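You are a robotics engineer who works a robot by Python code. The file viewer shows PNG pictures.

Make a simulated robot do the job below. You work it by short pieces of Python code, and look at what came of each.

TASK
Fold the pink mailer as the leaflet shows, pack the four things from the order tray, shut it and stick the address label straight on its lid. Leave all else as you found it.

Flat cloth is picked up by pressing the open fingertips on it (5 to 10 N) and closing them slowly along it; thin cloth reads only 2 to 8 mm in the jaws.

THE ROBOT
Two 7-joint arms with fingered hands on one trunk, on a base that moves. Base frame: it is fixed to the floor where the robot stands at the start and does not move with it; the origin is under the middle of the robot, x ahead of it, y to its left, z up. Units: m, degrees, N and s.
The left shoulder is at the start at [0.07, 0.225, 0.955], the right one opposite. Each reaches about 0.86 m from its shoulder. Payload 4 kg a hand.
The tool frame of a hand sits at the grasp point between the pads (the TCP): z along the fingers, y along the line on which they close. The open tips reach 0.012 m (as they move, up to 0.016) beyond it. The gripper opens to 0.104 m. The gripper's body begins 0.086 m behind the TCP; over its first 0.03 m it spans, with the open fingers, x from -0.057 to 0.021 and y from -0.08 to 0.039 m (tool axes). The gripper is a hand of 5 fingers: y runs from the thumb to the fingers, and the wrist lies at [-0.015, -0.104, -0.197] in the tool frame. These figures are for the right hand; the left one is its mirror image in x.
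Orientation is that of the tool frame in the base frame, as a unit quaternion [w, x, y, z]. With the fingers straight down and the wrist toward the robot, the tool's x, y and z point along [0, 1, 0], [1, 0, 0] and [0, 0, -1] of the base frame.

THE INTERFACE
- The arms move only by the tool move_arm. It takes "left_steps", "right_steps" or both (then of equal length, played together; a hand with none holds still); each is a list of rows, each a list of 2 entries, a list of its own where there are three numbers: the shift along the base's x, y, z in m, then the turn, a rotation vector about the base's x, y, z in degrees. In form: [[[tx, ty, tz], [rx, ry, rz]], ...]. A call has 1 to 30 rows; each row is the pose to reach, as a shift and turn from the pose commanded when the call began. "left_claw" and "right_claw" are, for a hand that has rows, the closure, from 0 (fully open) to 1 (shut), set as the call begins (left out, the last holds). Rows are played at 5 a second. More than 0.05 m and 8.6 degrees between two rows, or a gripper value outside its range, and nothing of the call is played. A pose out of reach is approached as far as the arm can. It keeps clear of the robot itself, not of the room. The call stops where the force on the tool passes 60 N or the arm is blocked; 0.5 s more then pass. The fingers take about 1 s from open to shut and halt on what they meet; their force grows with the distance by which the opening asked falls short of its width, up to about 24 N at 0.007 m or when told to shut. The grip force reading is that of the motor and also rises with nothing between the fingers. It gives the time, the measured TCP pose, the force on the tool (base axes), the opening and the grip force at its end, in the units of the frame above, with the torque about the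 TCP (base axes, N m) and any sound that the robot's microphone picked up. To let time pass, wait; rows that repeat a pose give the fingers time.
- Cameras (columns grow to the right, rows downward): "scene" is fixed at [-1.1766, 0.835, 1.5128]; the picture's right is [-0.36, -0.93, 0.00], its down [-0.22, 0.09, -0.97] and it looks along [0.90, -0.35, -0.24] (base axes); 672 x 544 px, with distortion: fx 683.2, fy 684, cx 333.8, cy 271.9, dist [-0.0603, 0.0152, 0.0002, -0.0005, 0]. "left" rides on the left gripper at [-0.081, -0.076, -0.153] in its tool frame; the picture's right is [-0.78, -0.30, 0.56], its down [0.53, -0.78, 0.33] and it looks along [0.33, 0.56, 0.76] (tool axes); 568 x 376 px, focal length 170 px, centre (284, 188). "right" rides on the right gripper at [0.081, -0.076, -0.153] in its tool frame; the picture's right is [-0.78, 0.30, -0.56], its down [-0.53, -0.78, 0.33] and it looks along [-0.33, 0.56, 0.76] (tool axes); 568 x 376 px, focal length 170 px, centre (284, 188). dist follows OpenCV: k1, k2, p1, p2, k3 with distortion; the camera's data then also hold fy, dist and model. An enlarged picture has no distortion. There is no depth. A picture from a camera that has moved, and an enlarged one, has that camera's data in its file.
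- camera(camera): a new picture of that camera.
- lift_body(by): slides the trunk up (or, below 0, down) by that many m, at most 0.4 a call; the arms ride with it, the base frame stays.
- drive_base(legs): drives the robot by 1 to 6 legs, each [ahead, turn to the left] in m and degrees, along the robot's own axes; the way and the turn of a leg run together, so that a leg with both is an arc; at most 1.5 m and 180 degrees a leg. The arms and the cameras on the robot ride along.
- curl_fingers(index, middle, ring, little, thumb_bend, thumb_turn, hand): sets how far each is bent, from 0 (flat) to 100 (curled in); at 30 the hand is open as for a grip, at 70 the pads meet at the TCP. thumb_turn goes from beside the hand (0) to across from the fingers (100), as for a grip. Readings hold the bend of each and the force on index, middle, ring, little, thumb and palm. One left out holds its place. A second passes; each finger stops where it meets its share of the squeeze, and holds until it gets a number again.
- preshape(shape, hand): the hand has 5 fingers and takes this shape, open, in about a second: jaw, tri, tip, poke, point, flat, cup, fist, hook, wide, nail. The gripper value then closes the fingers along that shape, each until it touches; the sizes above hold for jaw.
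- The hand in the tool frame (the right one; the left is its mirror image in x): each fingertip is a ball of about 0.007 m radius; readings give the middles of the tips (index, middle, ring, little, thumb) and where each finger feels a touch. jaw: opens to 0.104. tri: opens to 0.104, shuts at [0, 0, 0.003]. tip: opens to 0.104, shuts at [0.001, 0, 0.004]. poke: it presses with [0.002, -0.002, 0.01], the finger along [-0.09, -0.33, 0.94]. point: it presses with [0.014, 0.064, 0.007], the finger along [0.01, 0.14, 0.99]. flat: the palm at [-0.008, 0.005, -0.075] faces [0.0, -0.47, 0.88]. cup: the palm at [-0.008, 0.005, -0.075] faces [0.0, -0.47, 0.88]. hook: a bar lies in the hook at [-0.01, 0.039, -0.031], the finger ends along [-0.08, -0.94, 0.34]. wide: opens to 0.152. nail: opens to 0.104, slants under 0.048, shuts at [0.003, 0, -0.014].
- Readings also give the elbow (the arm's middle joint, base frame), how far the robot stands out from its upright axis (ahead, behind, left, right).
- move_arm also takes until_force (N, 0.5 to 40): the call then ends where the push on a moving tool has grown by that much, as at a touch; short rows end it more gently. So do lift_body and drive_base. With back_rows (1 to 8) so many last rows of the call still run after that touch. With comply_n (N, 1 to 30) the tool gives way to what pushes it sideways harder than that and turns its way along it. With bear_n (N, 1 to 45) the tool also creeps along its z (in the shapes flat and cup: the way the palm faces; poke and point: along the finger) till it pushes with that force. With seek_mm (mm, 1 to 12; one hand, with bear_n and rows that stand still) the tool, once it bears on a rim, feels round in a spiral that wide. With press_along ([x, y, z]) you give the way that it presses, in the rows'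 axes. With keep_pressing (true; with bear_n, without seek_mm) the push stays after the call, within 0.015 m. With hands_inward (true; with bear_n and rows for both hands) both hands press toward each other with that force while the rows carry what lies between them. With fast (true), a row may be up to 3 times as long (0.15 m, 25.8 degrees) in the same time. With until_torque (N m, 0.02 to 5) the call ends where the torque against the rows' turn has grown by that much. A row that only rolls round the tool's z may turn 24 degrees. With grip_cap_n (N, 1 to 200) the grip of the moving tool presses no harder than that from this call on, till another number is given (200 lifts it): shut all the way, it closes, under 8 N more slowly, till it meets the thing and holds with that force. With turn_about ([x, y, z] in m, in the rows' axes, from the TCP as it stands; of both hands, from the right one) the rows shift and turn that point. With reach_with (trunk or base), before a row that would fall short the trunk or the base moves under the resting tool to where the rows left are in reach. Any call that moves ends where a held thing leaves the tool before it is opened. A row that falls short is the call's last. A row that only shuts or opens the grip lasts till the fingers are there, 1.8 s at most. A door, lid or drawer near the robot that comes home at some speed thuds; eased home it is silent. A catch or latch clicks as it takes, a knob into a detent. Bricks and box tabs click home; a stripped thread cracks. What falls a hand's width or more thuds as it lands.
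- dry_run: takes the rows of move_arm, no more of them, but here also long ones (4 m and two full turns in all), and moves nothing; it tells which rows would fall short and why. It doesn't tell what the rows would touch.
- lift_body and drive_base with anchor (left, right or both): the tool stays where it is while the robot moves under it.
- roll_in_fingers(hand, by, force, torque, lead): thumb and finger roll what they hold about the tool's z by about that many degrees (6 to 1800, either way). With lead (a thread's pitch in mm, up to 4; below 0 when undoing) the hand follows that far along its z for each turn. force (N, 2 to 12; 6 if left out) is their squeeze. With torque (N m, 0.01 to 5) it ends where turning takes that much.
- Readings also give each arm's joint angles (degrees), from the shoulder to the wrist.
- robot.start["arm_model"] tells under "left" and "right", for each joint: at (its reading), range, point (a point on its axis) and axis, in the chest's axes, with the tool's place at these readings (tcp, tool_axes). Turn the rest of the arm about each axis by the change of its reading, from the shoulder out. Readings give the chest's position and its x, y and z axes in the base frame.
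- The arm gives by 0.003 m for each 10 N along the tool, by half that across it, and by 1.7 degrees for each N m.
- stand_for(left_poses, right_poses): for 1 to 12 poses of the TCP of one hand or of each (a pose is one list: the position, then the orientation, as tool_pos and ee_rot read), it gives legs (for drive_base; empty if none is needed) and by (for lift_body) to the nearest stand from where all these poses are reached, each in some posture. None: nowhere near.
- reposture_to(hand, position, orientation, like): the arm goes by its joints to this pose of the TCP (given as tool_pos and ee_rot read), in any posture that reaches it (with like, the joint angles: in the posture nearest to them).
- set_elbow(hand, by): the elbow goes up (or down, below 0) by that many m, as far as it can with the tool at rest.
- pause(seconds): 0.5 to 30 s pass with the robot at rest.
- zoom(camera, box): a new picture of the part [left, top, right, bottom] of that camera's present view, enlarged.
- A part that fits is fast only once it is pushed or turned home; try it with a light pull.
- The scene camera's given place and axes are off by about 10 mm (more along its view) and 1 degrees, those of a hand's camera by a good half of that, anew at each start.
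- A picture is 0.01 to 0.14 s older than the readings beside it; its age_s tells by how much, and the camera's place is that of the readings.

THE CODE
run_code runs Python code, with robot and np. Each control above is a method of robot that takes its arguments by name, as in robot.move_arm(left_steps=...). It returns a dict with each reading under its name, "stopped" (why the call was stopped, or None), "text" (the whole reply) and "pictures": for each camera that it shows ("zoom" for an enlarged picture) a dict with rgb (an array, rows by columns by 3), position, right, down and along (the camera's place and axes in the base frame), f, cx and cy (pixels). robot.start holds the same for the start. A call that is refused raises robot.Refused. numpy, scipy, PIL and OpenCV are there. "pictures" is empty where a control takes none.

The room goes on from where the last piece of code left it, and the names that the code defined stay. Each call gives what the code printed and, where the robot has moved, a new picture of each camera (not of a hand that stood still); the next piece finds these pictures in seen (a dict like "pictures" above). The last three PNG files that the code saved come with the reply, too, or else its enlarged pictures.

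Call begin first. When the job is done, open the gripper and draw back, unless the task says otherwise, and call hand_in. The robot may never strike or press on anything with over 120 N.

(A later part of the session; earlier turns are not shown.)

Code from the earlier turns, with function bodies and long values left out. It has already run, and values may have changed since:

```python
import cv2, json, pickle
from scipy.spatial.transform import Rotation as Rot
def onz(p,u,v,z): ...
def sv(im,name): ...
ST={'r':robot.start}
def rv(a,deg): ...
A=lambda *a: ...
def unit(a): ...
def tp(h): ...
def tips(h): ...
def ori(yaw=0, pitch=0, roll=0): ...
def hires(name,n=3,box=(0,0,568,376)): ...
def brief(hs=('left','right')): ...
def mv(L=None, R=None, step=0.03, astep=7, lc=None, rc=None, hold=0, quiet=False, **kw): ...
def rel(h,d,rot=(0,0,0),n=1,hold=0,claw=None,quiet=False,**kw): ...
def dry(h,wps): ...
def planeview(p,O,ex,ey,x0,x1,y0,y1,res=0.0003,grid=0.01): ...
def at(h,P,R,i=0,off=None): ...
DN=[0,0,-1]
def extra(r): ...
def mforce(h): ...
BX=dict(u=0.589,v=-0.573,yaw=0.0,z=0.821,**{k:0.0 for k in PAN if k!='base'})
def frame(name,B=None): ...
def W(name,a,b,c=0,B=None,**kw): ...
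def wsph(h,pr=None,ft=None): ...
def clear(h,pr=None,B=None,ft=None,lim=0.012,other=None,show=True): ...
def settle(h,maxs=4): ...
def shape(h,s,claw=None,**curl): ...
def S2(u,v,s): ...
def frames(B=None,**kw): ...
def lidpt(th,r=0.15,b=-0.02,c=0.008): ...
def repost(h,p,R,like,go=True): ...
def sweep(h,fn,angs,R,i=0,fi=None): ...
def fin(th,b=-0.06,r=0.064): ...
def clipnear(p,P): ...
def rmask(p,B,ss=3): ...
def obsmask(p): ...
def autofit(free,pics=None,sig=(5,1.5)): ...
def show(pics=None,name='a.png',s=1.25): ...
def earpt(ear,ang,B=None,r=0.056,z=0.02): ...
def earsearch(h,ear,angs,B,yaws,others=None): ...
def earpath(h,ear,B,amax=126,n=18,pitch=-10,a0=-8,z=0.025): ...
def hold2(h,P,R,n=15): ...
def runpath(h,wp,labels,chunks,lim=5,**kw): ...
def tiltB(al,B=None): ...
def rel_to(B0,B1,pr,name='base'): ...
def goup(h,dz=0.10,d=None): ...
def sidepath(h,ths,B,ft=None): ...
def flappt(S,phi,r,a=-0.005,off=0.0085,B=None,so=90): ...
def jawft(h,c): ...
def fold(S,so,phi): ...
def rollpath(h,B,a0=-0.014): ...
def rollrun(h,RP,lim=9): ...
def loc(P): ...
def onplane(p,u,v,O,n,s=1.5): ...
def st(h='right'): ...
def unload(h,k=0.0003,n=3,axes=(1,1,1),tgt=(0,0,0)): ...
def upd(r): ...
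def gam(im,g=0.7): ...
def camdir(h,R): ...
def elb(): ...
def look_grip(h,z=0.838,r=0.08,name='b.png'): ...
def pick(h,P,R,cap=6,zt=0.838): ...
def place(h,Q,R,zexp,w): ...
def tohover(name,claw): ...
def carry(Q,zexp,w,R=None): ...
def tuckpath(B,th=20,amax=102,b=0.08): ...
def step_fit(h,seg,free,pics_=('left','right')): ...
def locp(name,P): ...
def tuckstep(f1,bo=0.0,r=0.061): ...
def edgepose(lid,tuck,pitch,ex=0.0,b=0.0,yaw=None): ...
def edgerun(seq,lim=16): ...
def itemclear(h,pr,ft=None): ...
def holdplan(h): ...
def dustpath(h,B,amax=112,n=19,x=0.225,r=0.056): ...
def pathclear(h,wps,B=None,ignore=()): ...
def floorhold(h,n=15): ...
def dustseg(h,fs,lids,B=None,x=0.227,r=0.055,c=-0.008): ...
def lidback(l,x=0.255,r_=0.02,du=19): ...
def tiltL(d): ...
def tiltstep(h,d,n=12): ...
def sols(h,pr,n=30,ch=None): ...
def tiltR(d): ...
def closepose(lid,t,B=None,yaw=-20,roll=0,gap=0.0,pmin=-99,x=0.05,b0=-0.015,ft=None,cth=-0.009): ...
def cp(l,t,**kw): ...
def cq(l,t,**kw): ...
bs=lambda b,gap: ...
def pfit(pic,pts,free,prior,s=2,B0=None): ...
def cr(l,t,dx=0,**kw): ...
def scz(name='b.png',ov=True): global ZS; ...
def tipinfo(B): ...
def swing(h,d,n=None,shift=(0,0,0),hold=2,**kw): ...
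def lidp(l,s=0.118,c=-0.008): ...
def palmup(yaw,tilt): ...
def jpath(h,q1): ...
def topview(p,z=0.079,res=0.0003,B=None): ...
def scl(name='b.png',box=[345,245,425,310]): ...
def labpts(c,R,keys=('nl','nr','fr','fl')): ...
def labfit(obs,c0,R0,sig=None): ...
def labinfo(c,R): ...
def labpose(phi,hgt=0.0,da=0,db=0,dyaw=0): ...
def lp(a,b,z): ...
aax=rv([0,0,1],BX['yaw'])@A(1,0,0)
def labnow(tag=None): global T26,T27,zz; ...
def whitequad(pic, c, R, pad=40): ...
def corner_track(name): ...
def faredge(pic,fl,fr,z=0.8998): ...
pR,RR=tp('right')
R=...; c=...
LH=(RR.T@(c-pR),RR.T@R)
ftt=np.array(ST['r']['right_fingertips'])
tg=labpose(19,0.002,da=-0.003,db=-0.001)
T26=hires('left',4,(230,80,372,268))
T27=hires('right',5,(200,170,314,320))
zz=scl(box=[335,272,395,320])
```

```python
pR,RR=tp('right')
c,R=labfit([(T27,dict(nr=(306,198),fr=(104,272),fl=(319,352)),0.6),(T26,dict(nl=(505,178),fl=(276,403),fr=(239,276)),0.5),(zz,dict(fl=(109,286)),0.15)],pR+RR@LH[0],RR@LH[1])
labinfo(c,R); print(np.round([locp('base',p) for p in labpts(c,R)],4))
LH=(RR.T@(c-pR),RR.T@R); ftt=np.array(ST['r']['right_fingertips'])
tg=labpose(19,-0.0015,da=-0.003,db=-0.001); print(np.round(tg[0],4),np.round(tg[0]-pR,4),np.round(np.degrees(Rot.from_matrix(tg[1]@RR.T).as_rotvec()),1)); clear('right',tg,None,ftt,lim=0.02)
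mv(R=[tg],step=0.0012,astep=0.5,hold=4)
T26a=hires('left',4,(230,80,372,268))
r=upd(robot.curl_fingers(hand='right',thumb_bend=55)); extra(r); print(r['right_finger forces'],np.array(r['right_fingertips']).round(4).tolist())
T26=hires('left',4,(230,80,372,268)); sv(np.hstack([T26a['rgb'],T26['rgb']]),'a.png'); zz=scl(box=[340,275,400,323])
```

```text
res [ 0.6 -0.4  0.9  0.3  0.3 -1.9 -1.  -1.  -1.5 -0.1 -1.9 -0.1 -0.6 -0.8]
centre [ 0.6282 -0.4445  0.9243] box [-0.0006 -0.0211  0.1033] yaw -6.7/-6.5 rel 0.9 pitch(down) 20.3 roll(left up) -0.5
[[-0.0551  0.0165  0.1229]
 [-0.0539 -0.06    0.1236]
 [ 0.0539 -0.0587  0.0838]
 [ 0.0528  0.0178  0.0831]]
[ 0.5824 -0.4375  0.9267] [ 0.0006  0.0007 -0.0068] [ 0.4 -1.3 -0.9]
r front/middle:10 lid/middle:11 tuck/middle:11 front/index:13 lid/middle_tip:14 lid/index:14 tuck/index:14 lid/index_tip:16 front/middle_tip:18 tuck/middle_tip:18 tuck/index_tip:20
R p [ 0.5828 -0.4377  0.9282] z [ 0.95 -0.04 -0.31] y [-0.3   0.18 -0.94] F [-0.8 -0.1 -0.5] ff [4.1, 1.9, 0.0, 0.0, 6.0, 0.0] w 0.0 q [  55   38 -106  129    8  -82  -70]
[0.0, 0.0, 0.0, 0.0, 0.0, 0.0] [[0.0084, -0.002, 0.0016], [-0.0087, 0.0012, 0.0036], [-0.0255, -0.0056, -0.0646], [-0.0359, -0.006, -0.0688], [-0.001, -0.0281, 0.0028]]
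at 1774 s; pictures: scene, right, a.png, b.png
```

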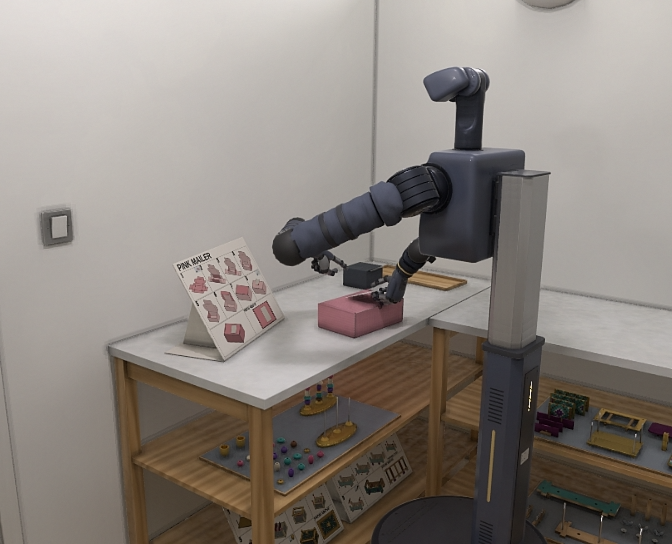

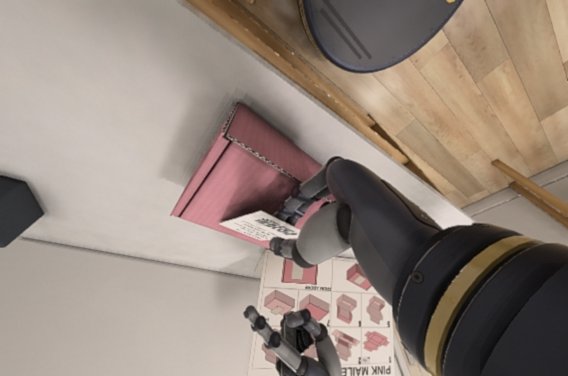

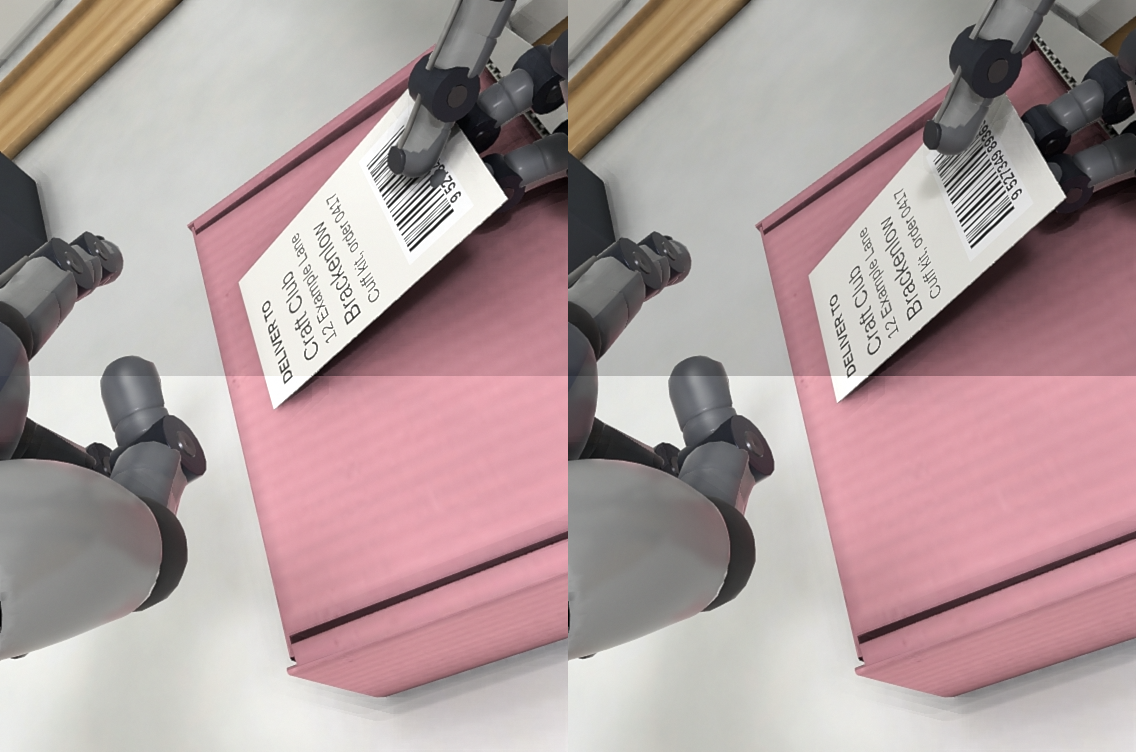

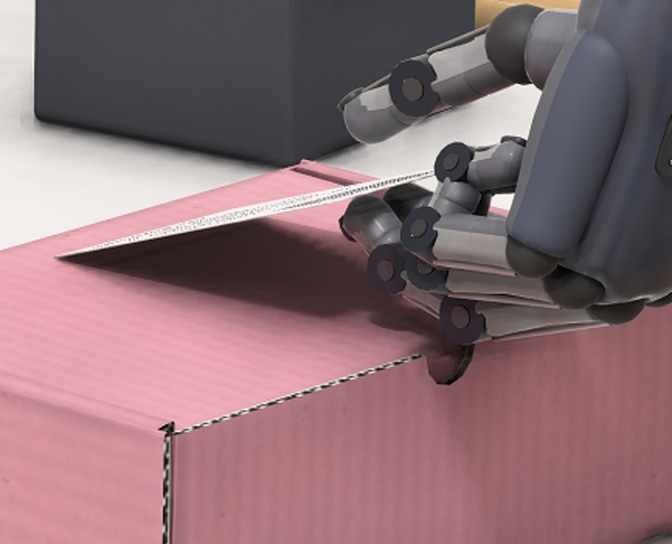

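```python
faredge(T26a,(274,409),(239,284)); faredge(T26,(270,403),(240,276))
T28=hires('left',6,(275,140,369,203)); sv(T28['rgb'],'a.png')
```

```text
fl [0.0548 0.0176] fr [ 0.0553 -0.058 ] yaw 0.33
fl [0.0559 0.0138] fr [ 0.0537 -0.0624] yaw -1.63
at 1774 s; pictures: a.png
```

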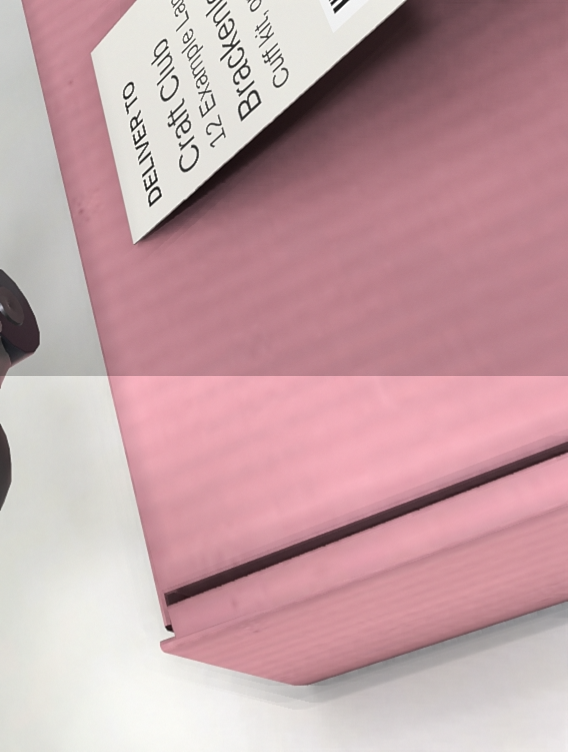

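```python
bax=rv([0,0,1],BX['yaw'])@A(0,1,0)
rel('right',-bax*0.003+A(0,0,0.0008),n=4,hold=3)
def autoedge(pic,q1,q2,z=0.8998,w=7):
    # sub-pixel fit of a white/pink edge between two rough points
    im=pic['rgb'].astype(np.float32); g=np.ascontiguousarray(im[...,1]/(im[...,0]+1)); q1,q2=np.array(q1,float),np.array(q2,float); d=unit(np.r_[q2-q1,0])[:2]; n=np.array([-d[1],d[0]]); P=[]
    for t in np.linspace(0.08,0.92,40):
        s=np.arange(-w,w,0.25); xy=(q1+(q2-q1)*t)[None]+s[:,None]*n
        v=cv2.remap(g,xy[:,0].astype(np.float32)[None],xy[:,1].astype(np.float32)[None],cv2.INTER_LINEAR)[0]
        dv=np.abs(np.gradient(np.convolve(v,np.ones(5)/5,'same')))[4:-4]; j=dv.argmax()+4
        P.append(locp('base',onz(pic,*xy[j],z))[:2])
    P=np.array(P); m=P.mean(0)
    for it in range(3):
        u_,s_,vt=np.linalg.svd(P-m); e=(P-m)@vt[1]; k=np.abs(e)<max(2*e.std(),1e-4); P=P[k]; m=P.mean(0)
    dd=vt[0]; ang=np.degrees(np.arctan2(dd[1],dd[0])); ang=(ang+45)%90-45
    return np.round(m,4),round(float(ang),2),round(float(e.std()*1000),2)
T26=hires('left',4,(230,80,372,268)); sv(T26['rgb'],'a.png')
print('label far',autoedge(T26,(271,403),(239,276)),'lid back',autoedge(T26,(288,630),(197,240)))
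```

```text
R p [ 0.5838 -0.4417  0.9277] z [ 0.95 -0.04 -0.31] y [-0.3   0.18 -0.94] F [-0.8  0.4  0. ] ff [0.0, 0.1, 0.1, 0.0, 0.0, 0.0] w 0.0133 q [  55   38 -107  130    8  -81  -71]
label far (array([ 0.0555, -0.0225]), -0.52, 0.05) lid back (array([0.0733, 0.0158]), -0.01, 0.07)
at 1776 s; pictures: scene, a.png
```

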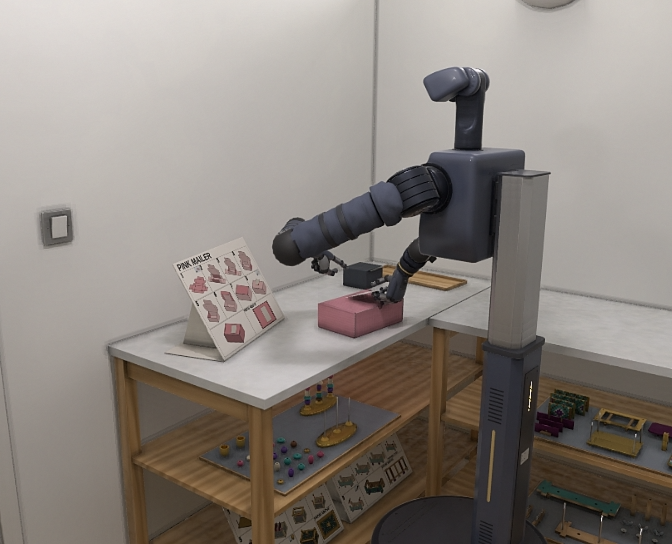

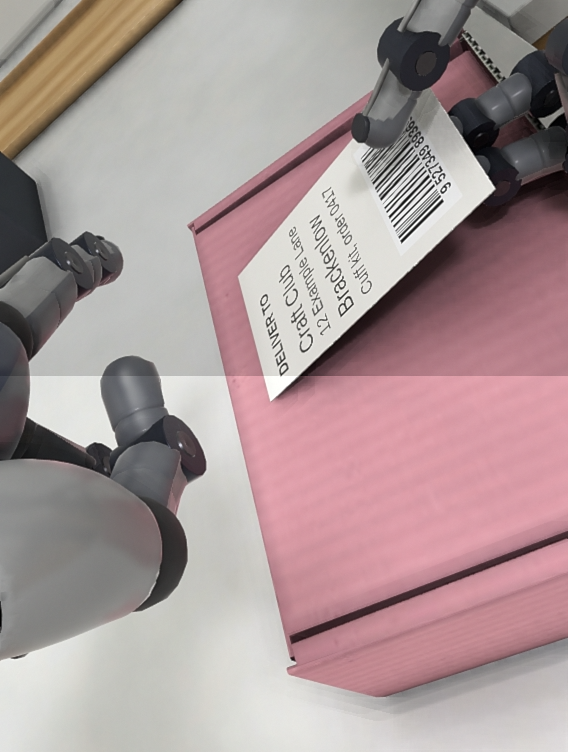

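```python
rel('right',-bax*0.0008,n=2,hold=1,quiet=True)
rel('right',-aax*0.008,n=8,hold=2)
T26=hires('left',4,(230,80,372,268)); sv(T26['rgb'],'a.png')
print('label far',autoedge(T26,(272,402),(239,276))); zz=scl(box=[340,275,400,323])
```

```text
R p [ 0.5743 -0.4399  0.9292] z [ 0.95 -0.04 -0.31] y [-0.3   0.18 -0.94] F [-0.7 -0.1 -0.4] ff [0.0, 0.0, 0.0, 0.1, 0.1, 0.0] w 0.0133 q [  54   38 -107  131    7  -83  -70]
label far (array([ 0.0552, -0.0242]), -0.46, 0.06)
at 1779 s; pictures: scene, right, a.png, b.png
```

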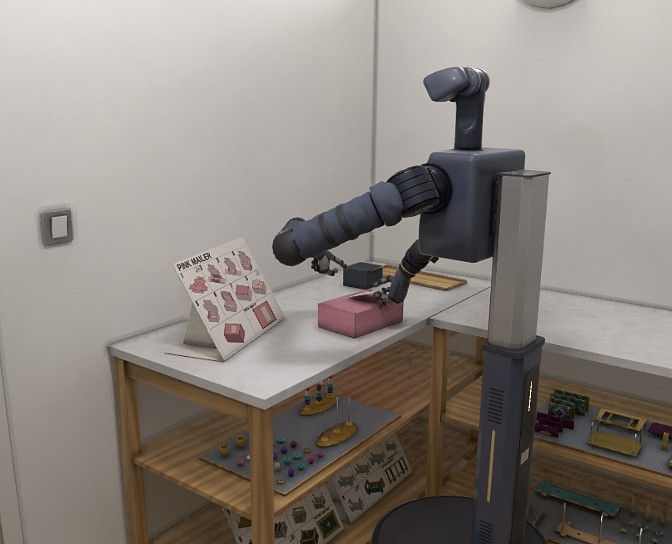

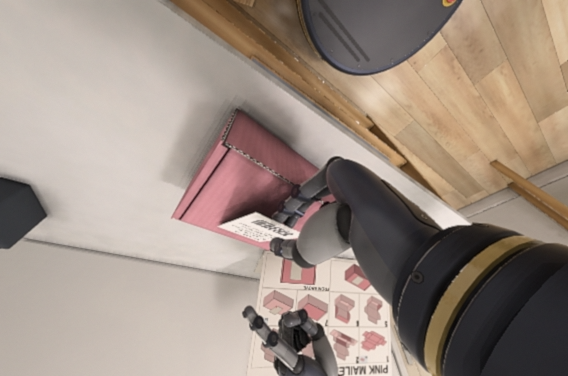

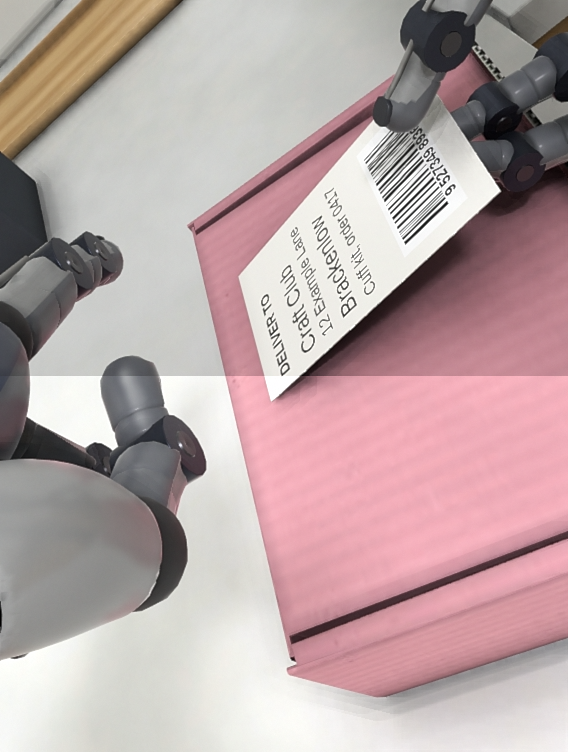

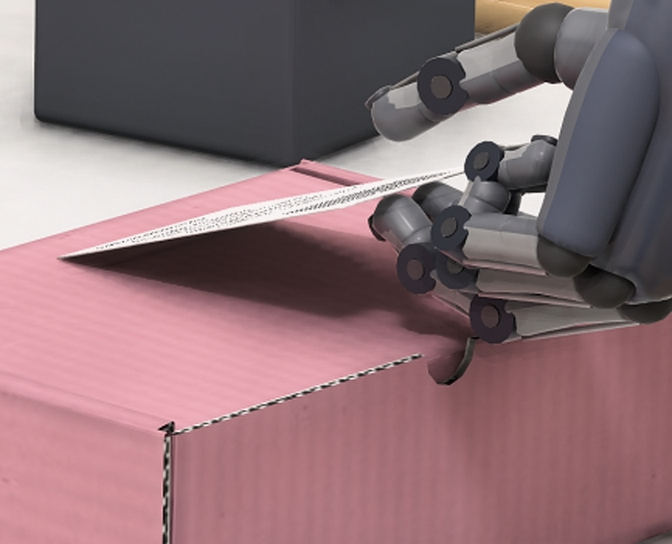

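```python
r=dry('right',[(tp('right')[0]-aax*0.03,tp('right')[1])])
rel('right',-aax*0.028,n=20,hold=3)
T26=hires('left',4,(230,80,514,268)); sv(T26['rgb'],'a.png'); zz=scl(box=[335,275,405,331]); sv(topview(T26,0.0788),'c.png')
```

```text
every row is in reach
right fingertips at the last pose, as now bent (base frame): [[0.702, -0.073, 0.928], [0.694, -0.057, 0.928], [0.634, -0.076, 0.956], [0.625, -0.069, 0.961], [0.707, -0.063, 0.955]]
R p [ 0.5468 -0.4369  0.9263] z [ 0.95 -0.04 -0.31] y [-0.3   0.18 -0.94] F [ 0.8 -0.4  0. ] ff [0.1, 0.0, 0.0, 0.1, 0.0, 0.1] w 0.0133 q [  52   38 -109  133    3  -86  -68]
at 1783 s; pictures: scene, right, a.png, b.png, c.png
```

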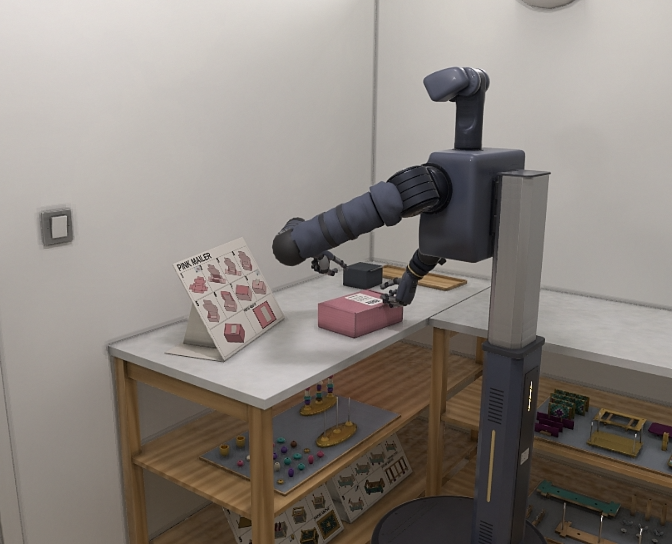

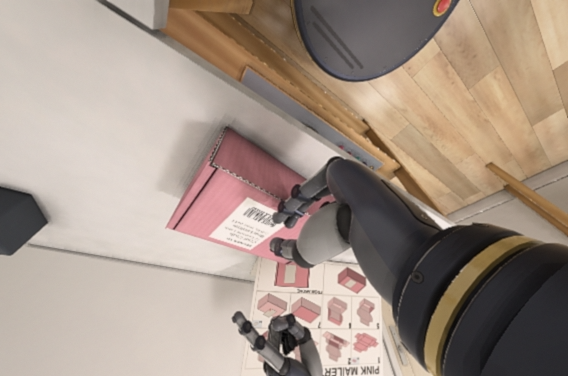

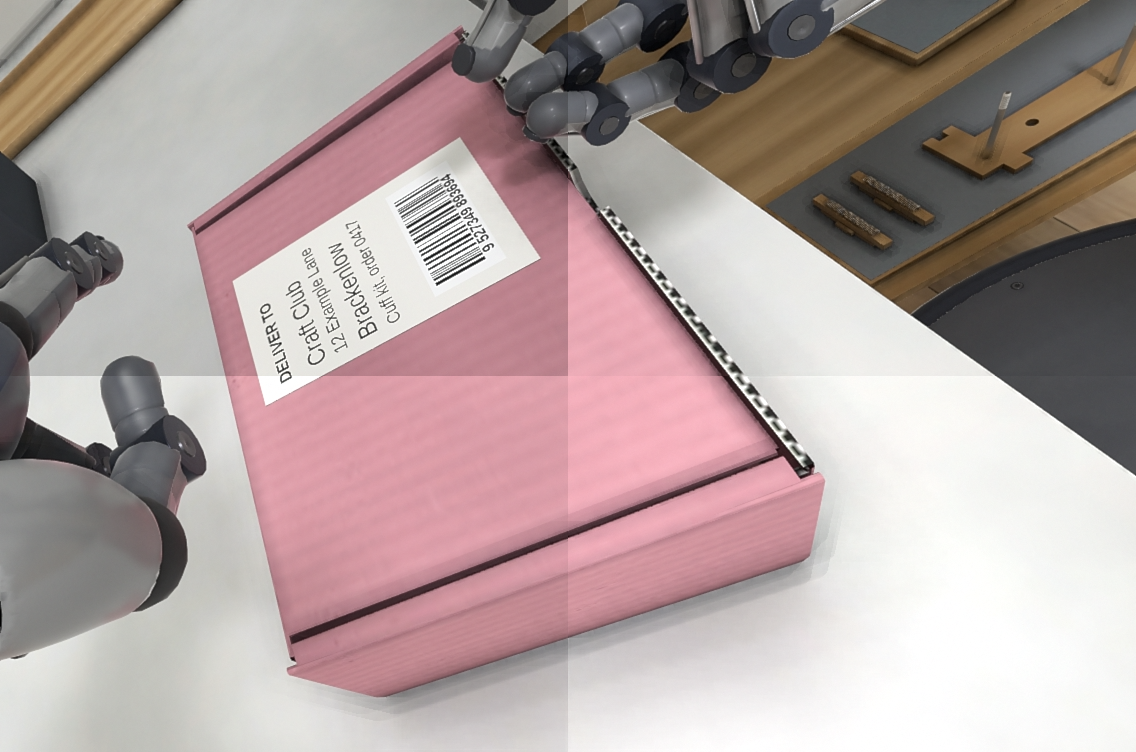

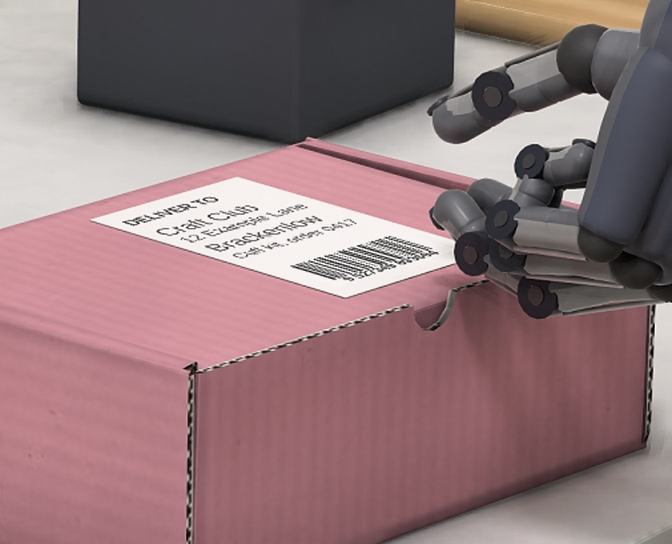

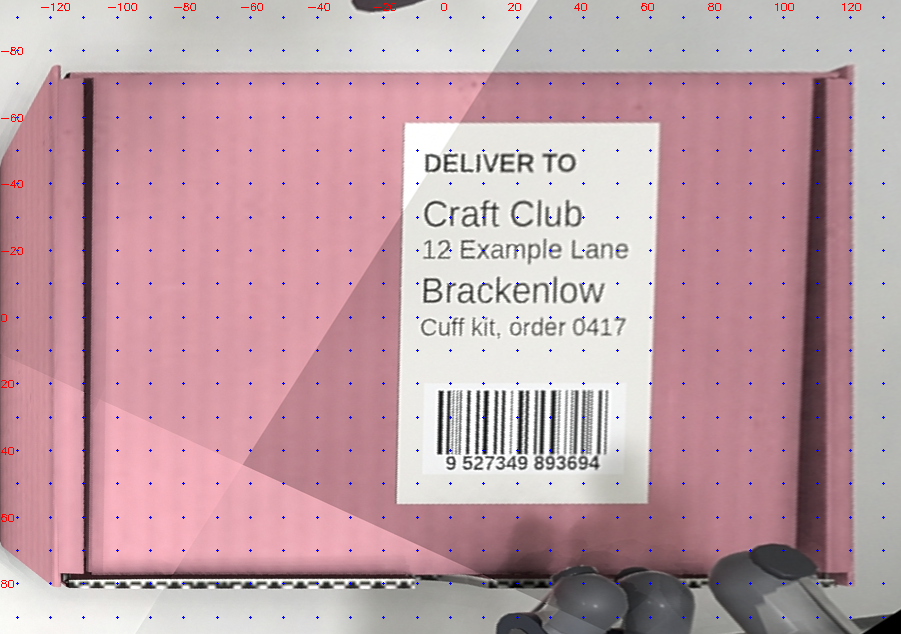

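```python
pR,RR=tp('right')
out=[(pR+A(0,-0.02,0.04),RR),(A(0.60,-0.62,0.99),palmup(-4,16)),(A(0.68,-0.74,0.985),palmup(-2,12))]
pathclear('right',out); r=dry('right',out)
mv(R=out,step=0.015,astep=5,hold=1); elb()
mv(L=[(A(0.66,-0.36,0.985),ori(-80,8,0))],step=0.012,hold=1,quiet=True)
ftp=shape('left','poke')*A(-1,1,1); print(np.round(ftp,4).tolist())
Rpk=ori(-70+BX['yaw'],10,0)
def pk(a,b,h): return at('left',W('base',a,b,0.0775+0.007+h),Rpk,off=ftp[0])
for a_,b_ in ((0,-0.0235),(0.045,-0.05),(-0.043,0.003)): clear('left',pk(a_,b_,0),None,ftp,lim=0.03,other=wsph('right'))
r=dry('left',[pk(0,-0.0235,0.01),pk(0.045,-0.05,0),pk(-0.043,-0.05,0),pk(-0.043,0.003,0),pk(0.045,0.003,0)])
```

```text
r path clearance 0.0274 ('front', 'middle_tip') at 0 / 32 leaf 0.346
every row is in reach
right fingertips at the last pose, as now bent (base frame): [[0.981, -0.252, 0.988], [0.972, -0.237, 0.985], [0.909, -0.257, 1.005], [0.899, -0.25, 1.007], [0.981, -0.24, 1.015]]
R p [ 0.6823 -0.7403  0.987 ] z [ 0.98 -0.03 -0.21] y [-0.21  0.01 -0.98] F [ 0.1 -0.4  0.2] ff [0.0, 0.0, 0.1, 0.1, 0.0, 0.1] w 0.0133 q [  72   80 -106  115   27  -35 -111]
elbows [array([0.534, 0.04 , 1.163]), array([ 0.282, -0.862,  1.284])] chest z 1.3127
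[[-0.0025, -0.0018, 0.0021], [0.0094, -0.004, -0.0476], [0.025, -0.0071, -0.055], [0.0384, -0.0089, -0.0616], [-0.0059, -0.0027, -0.042]]
l lid/index_tip:-1 lid/index:15 lid/thumb:23 lid/thumb_tip:24 other/index/palm:210
l lid/index_tip:-2 lid/index:14 back/index_tip:21 lid/thumb:22 lid/thumb_tip:23 back/index:27 other/index/palm:189
l lid/index_tip:0 lid/index:16 lid/thumb:24 lid/thumb_tip:25 tuck/index_tip:25 front/index_tip:28 other/index/palm:239
every row is in reach
left fingertips at the last pose, as now bent (base frame): [[0.796, 0.013, 0.907], [0.797, 0.029, 0.955], [0.805, 0.044, 0.963], [0.812, 0.055, 0.969], [0.788, 0.017, 0.95]]
at 1793 s; pictures: scene, right, left
```

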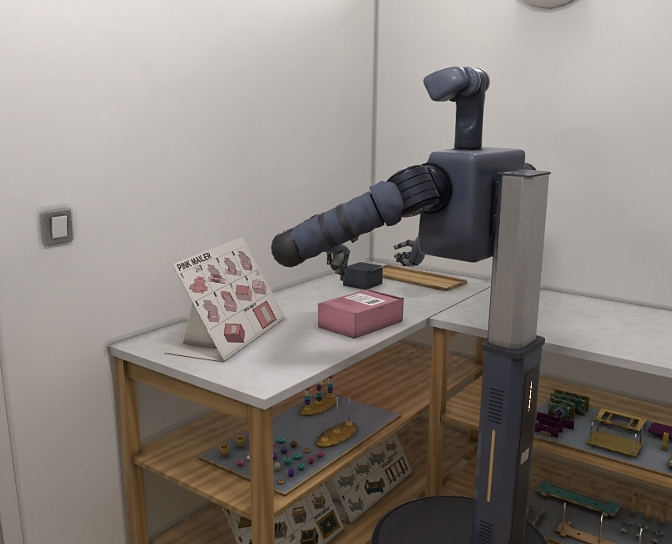

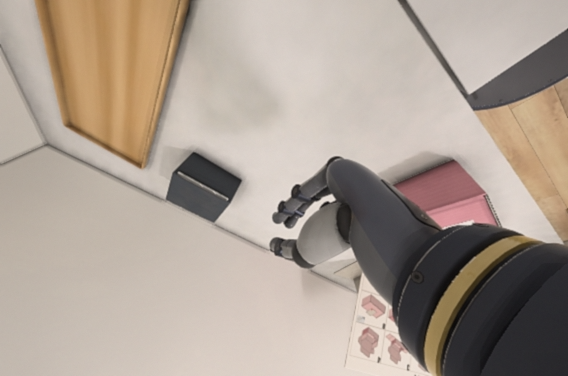

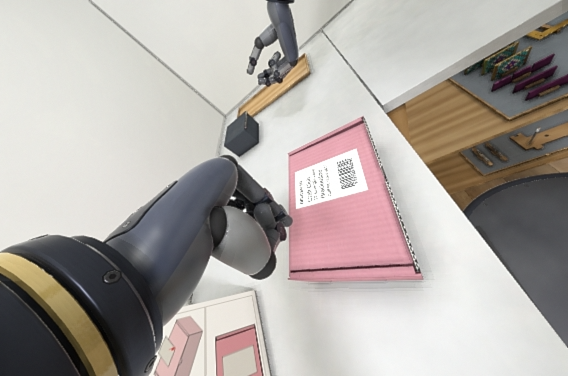

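```python
def press(a,b,n=8,hold=6):
    mv(L=[pk(a,b,0.012)],step=0.012,hold=1,quiet=True)
    r=rel('left',[0,0,-0.018],n=9,until_force=2.5,quiet=True)
    r=rel('left',[0,0,0],hold=hold,bear_n=n,press_along=DN,quiet=True)
    print((a,b),np.round(mforce('left'),1),r['left_finger forces'][0],np.round(locp('base',tips('left')[0]),4))
    goup('left',0.014)
z0=scl('a.png',box=[335,275,405,331])
mv(L=[pk(0,-0.0235,0.04)],step=0.012,hold=1,quiet=True)
press(0.0,-0.0235)
mv(L=[pk(0.02,0.02,0.05)],step=0.012,hold=2,quiet=True)
z1=scl('b.png',box=[335,275,405,331])
```

```text
STOPPED stopped in row 8 (left hand): the force on the tool changed by as much as was asked; the commanded pose now lies on the row's line, as far along as the tool got
(0.0, -0.0235) [-0.6  1.3  7.2] 6.3 [ 0.0036 -0.0257  0.0856]
at 1803 s; pictures: scene, left, a.png, b.png
```

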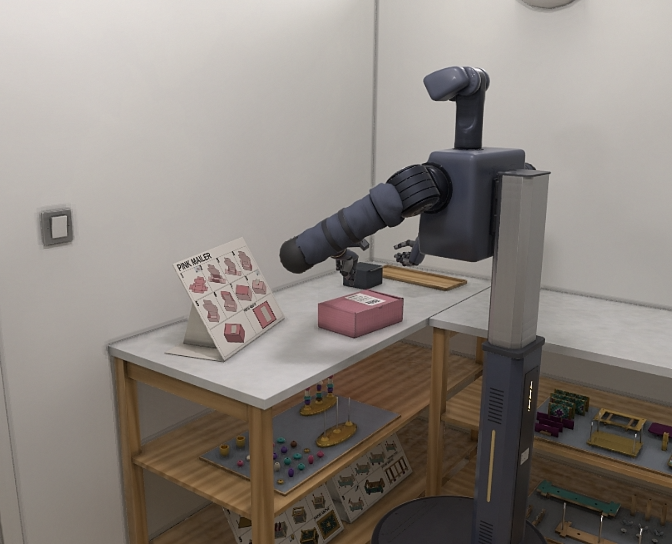

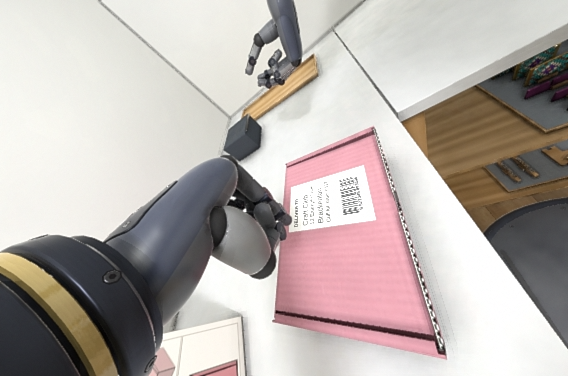

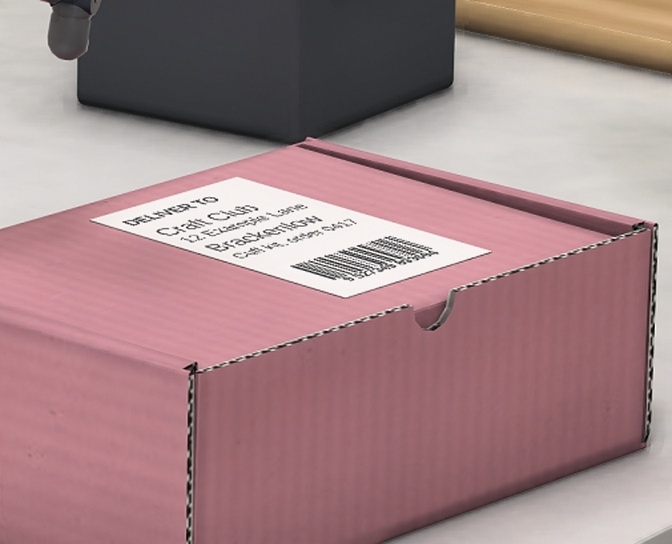

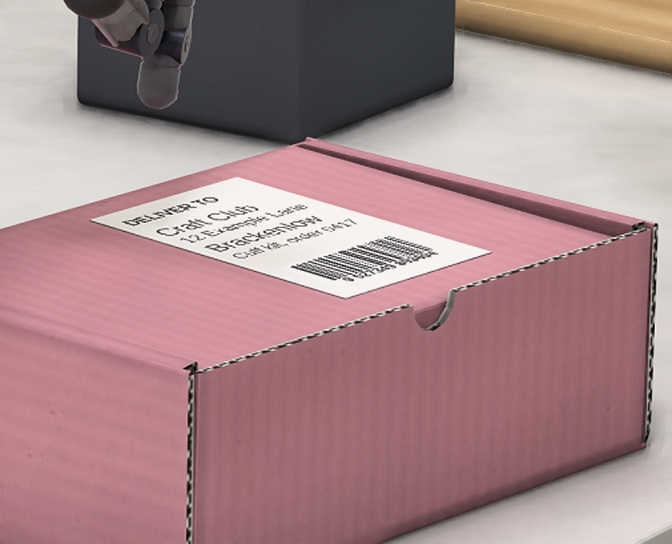

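```python
import io,contextlib
for a_,b_ in [(0.044,0.001),(0.044,-0.048),(0.022,-0.0235),(0.001,-0.048),(-0.042,-0.048),(-0.021,-0.0235),(-0.042,0.001),(0.001,0.001),(0.001,-0.0235)]:
    buf=io.StringIO()
    with contextlib.redirect_stdout(buf): press(a_,b_,n=10,hold=8)
    print([l for l in buf.getvalue().splitlines() if not l.startswith('STOPPED')])
mv(L=[pk(0.02,0.02,0.05)],step=0.012,hold=2,quiet=True)
z1=scl('b.png',box=[335,275,405,331])
```

```text
['(0.044, 0.001) [-0.8  0.7  8.6] 11.3 [ 0.0448 -0.003   0.0855]']
['(0.044, -0.048) [-1.3  1.1  8.8] 11.5 [ 0.0477 -0.0521  0.086 ]']
['(0.022, -0.0235) [-0.5 -0.2  8.9] 10.3 [ 0.0236 -0.0289  0.0864]']
['(0.001, -0.048) [-0.7  0.5  8.9] 11.3 [ 0.0013 -0.0517  0.0852]']
['(-0.042, -0.048) [ 0.1 -0.2  8.8] 10.7 [-0.0409 -0.0524  0.0854]']
['(-0.021, -0.0235) [0.7 0.3 8.8] 10.8 [-0.0214 -0.0262  0.0856]']
['(-0.042, 0.001) [-0.7  0.4  8.5] 10.4 [-0.0419  0.0004  0.0836]']
['(0.001, 0.001) [0.3 0.2 8.6] 10.4 [ 0.0035 -0.0017  0.086 ]']
['(0.001, -0.0235) [ 1.  -2.   8.2] 8.4 [-0.0039 -0.0172  0.0852]']
at 1861 s; pictures: scene, b.png
```

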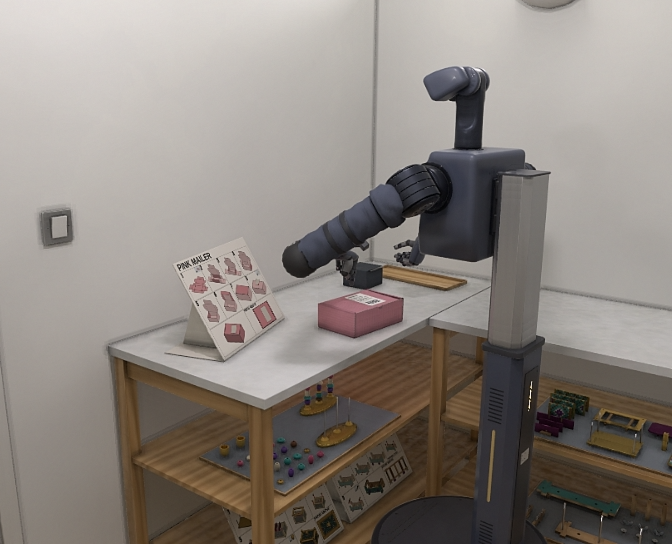

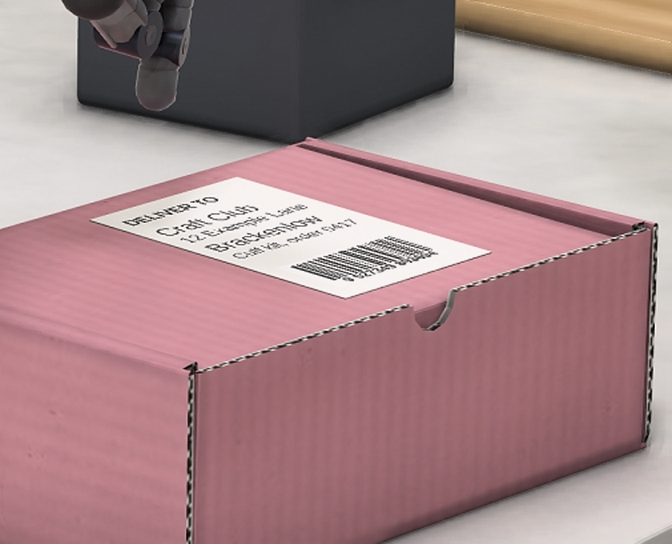

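```python
za=scl('a.png',box=[335,275,405,331])
mv(L=[pk(0.01,-0.0235,0.03),pk(0.01,-0.0235,0.010)],step=0.012,hold=1,quiet=True)
rel('left',[0,0,-0.016],n=10,until_force=2,quiet=True)
rel('left',[0,0,0],hold=4,bear_n=3,press_along=DN)
for k in range(3):
    r=rel('left',-aax*0.003,n=3,hold=2,bear_n=3,press_along=DN,quiet=True); print(np.round(mforce('left'),1),r['left_finger forces'][0],np.round(locp('base',tips('left')[0]),4))
goup('left',0.014); mv(L=[pk(0.02,0.02,0.05)],step=0.012,hold=2,quiet=True)
zb=scl('b.png',box=[335,275,405,331])
def shift(A_,B_,box):
    x0,y0,x1,y1=box; f=lambda p:np.float32(p['rgb'][y0:y1,x0:x1].mean(2)); w=cv2.createHanningWindow((x1-x0,y1-y0),cv2.CV_32F)
    return np.round(cv2.phaseCorrelate(f(A_),f(B_),w)[0],2)
print('label',shift(za,zb,(150,185,460,295)),'box corner',shift(za,zb,(130,335,260,440)),'notch',shift(za,zb,(390,285,480,345)))
```

```text
STOPPED stopped in row 9 (left hand): the force on the tool changed by as much as was asked; the commanded pose now lies on the row's line, as far along as the tool got
L p [ 0.6413 -0.4498  0.9098] z [ 0.04 -0.17 -0.98] y [ 0.21 -0.96  0.18] F [0.  1.2 4. ] ff [4.0, 0.0, 0.1, 0.0, 0.0, 0.0] w 0.0 q [ 48  18 -76  90  57 -42  -8]
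[0.5 0.7 2.6] 2.6 [ 0.011  -0.0284  0.0849]
[ 0.4 -0.8  1.6] 1.8 [ 0.0033 -0.0232  0.086 ]
[0.9 1.1 4.2] 3.7 [ 0.0043 -0.0262  0.0859]
label [ 0.03 -0.01] box corner [ 0.57 -0.07] notch [0.02 0.04]
at 1872 s; pictures: scene, a.png, b.png
```

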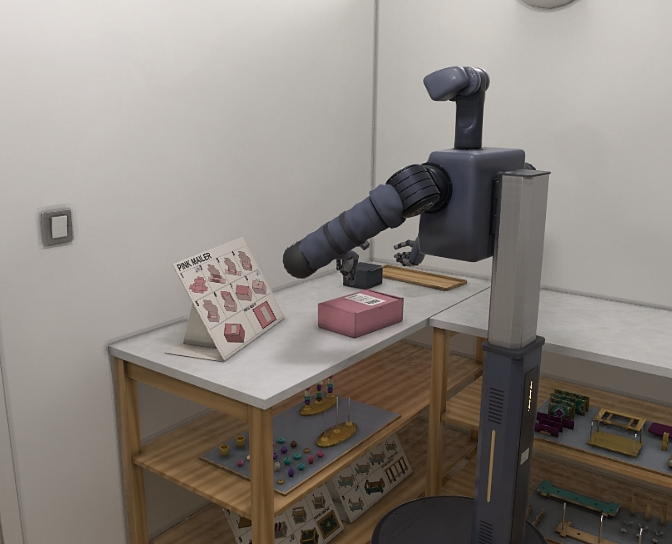

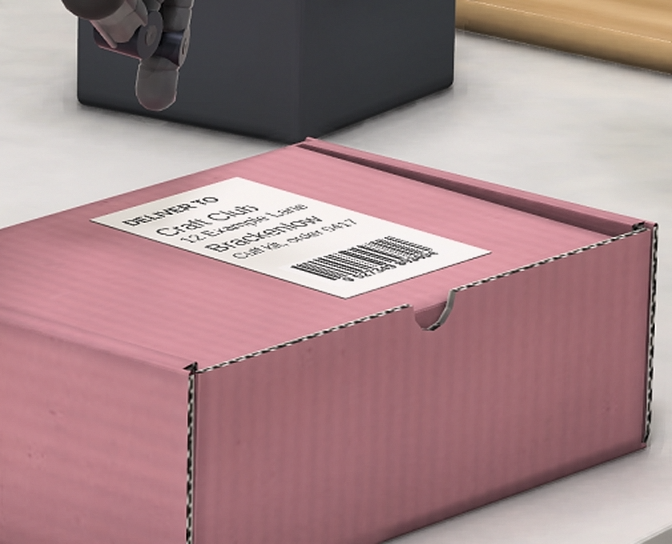

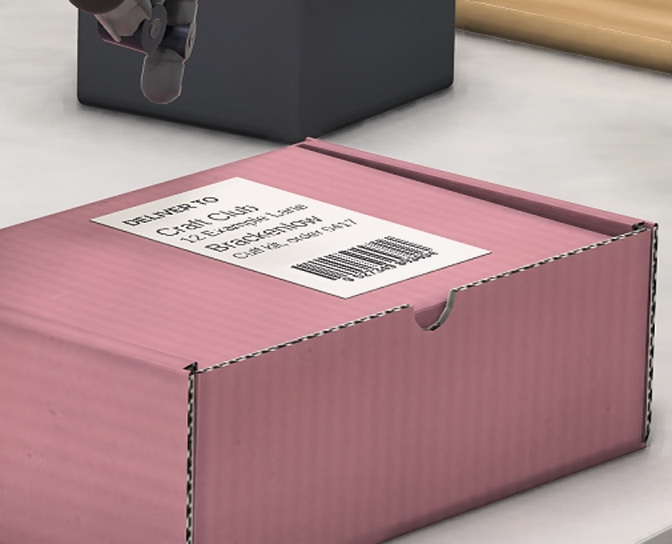

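```python
zref=scl('a.png',box=[335,275,405,331])
for b_ in (-0.021,0.003,-0.045):
    buf=io.StringIO()
    with contextlib.redirect_stdout(buf):
        mv(L=[pk(0.047,b_,0.03),pk(0.047,b_,0.010)],step=0.012,hold=1,quiet=True)
        rel('left',[0,0,-0.016],n=8,until_force=2.5,quiet=True)
        rel('left',[0,0,0],hold=5,bear_n=10,press_along=DN,quiet=True)
        r=rel('left',-aax*0.092,n=26,hold=3,bear_n=10,press_along=DN,quiet=True); info=(np.round(mforce('left'),1),np.round(locp('base',tips('left')[0]),4),r['stopped'])
        goup('left',0.014); mv(L=[pk(0.02,0.02,0.05)],step=0.012,hold=2,quiet=True)
    zb=scl('b.png',box=[335,275,405,331]); s1=shift(zref,zb,(150,185,460,295)); s2=shift(zref,zb,(390,285,480,345))
    print(b_,info,'label',s1,'box',s2,[l for l in buf.getvalue().splitlines() if not l.startswith('STOPPED')])
    if np.abs(s1-s2).max()>3: break
```

```text
-0.021 (array([ 2.3, -1.3,  9.1]), array([-0.0413, -0.0273,  0.0837]), None) label [0.25 0.02] box [ 0.2  -0.04] []
0.003 (array([ 3.4, -0.9,  9.8]), array([-0.0393, -0.0031,  0.0827]), None) label [0.48 0.08] box [ 0.43 -0.01] []
-0.045 (array([ 3. , -0.8, 10.1]), array([-0.0422, -0.0495,  0.0842]), None) label [0.72 0.13] box [0.59 0.02] []
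at 1914 s; pictures: scene, a.png, b.png
```

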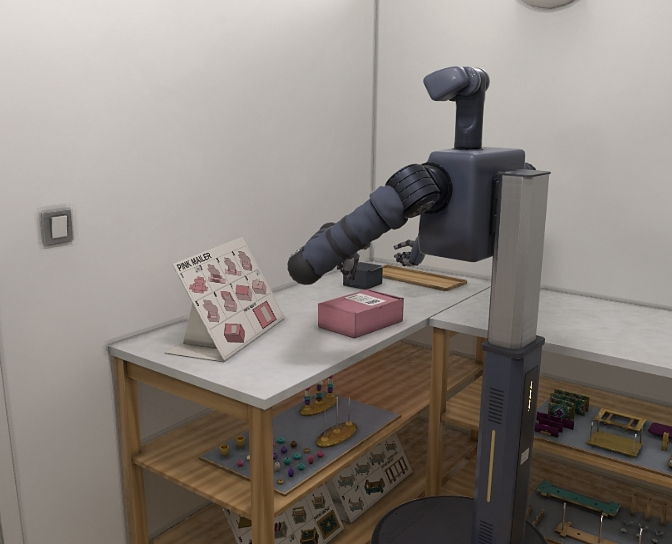

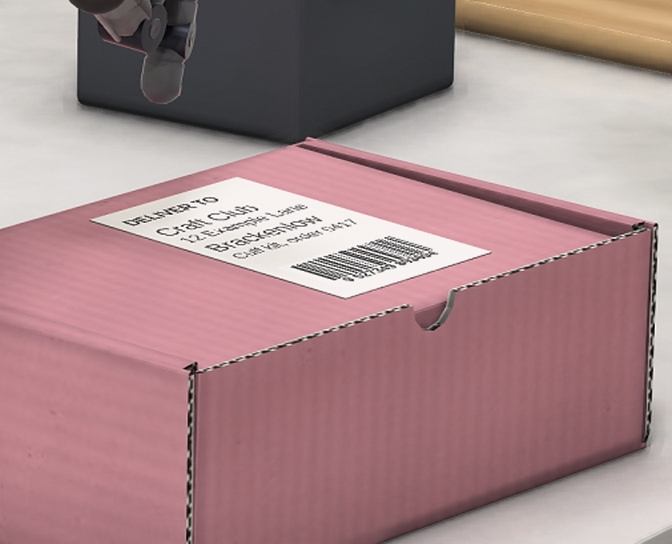

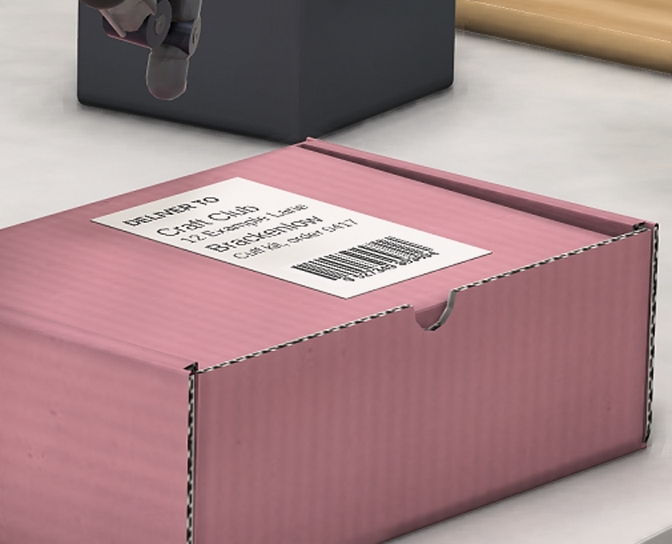

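```python
mv(L=[(A(0.70,-0.42,1.0),ori(-85,5,0)),(A(0.72,-0.49,1.01),ori(-85,3,0))],step=0.015,hold=3); elb()
T30=hires('left',3,(190,125,568,376)); sv(T30['rgb'],'a.png')
Rl,tl=frame('base'); slope=np.radians(1.2)
O=tl+A(0,0,0.0778); ea=Rl[:,0]*np.cos(slope)+A(0,0,np.sin(slope))
tv=planeview(T30,O,-Rl[:,1],-ea,-0.135,0.135,-0.095,0.095,0.00025,0.01); sv(tv,'b.png')
```

```text
L p [ 0.7198 -0.491   1.0101] z [ 0.   -0.05 -1.  ] y [ 0.08 -1.    0.05] F [-0.7  0.7 -0.1] ff [0.0, 0.0, 0.0, 0.0, 0.0, 0.0] w 0.0 q [ 63   3 -68  68  74 -61 -27]
elbows [array([ 0.566, -0.109,  1.172]), array([ 0.281, -0.863,  1.286])] chest z 1.3139
at 1917 s; pictures: scene, left, a.png, b.png
```

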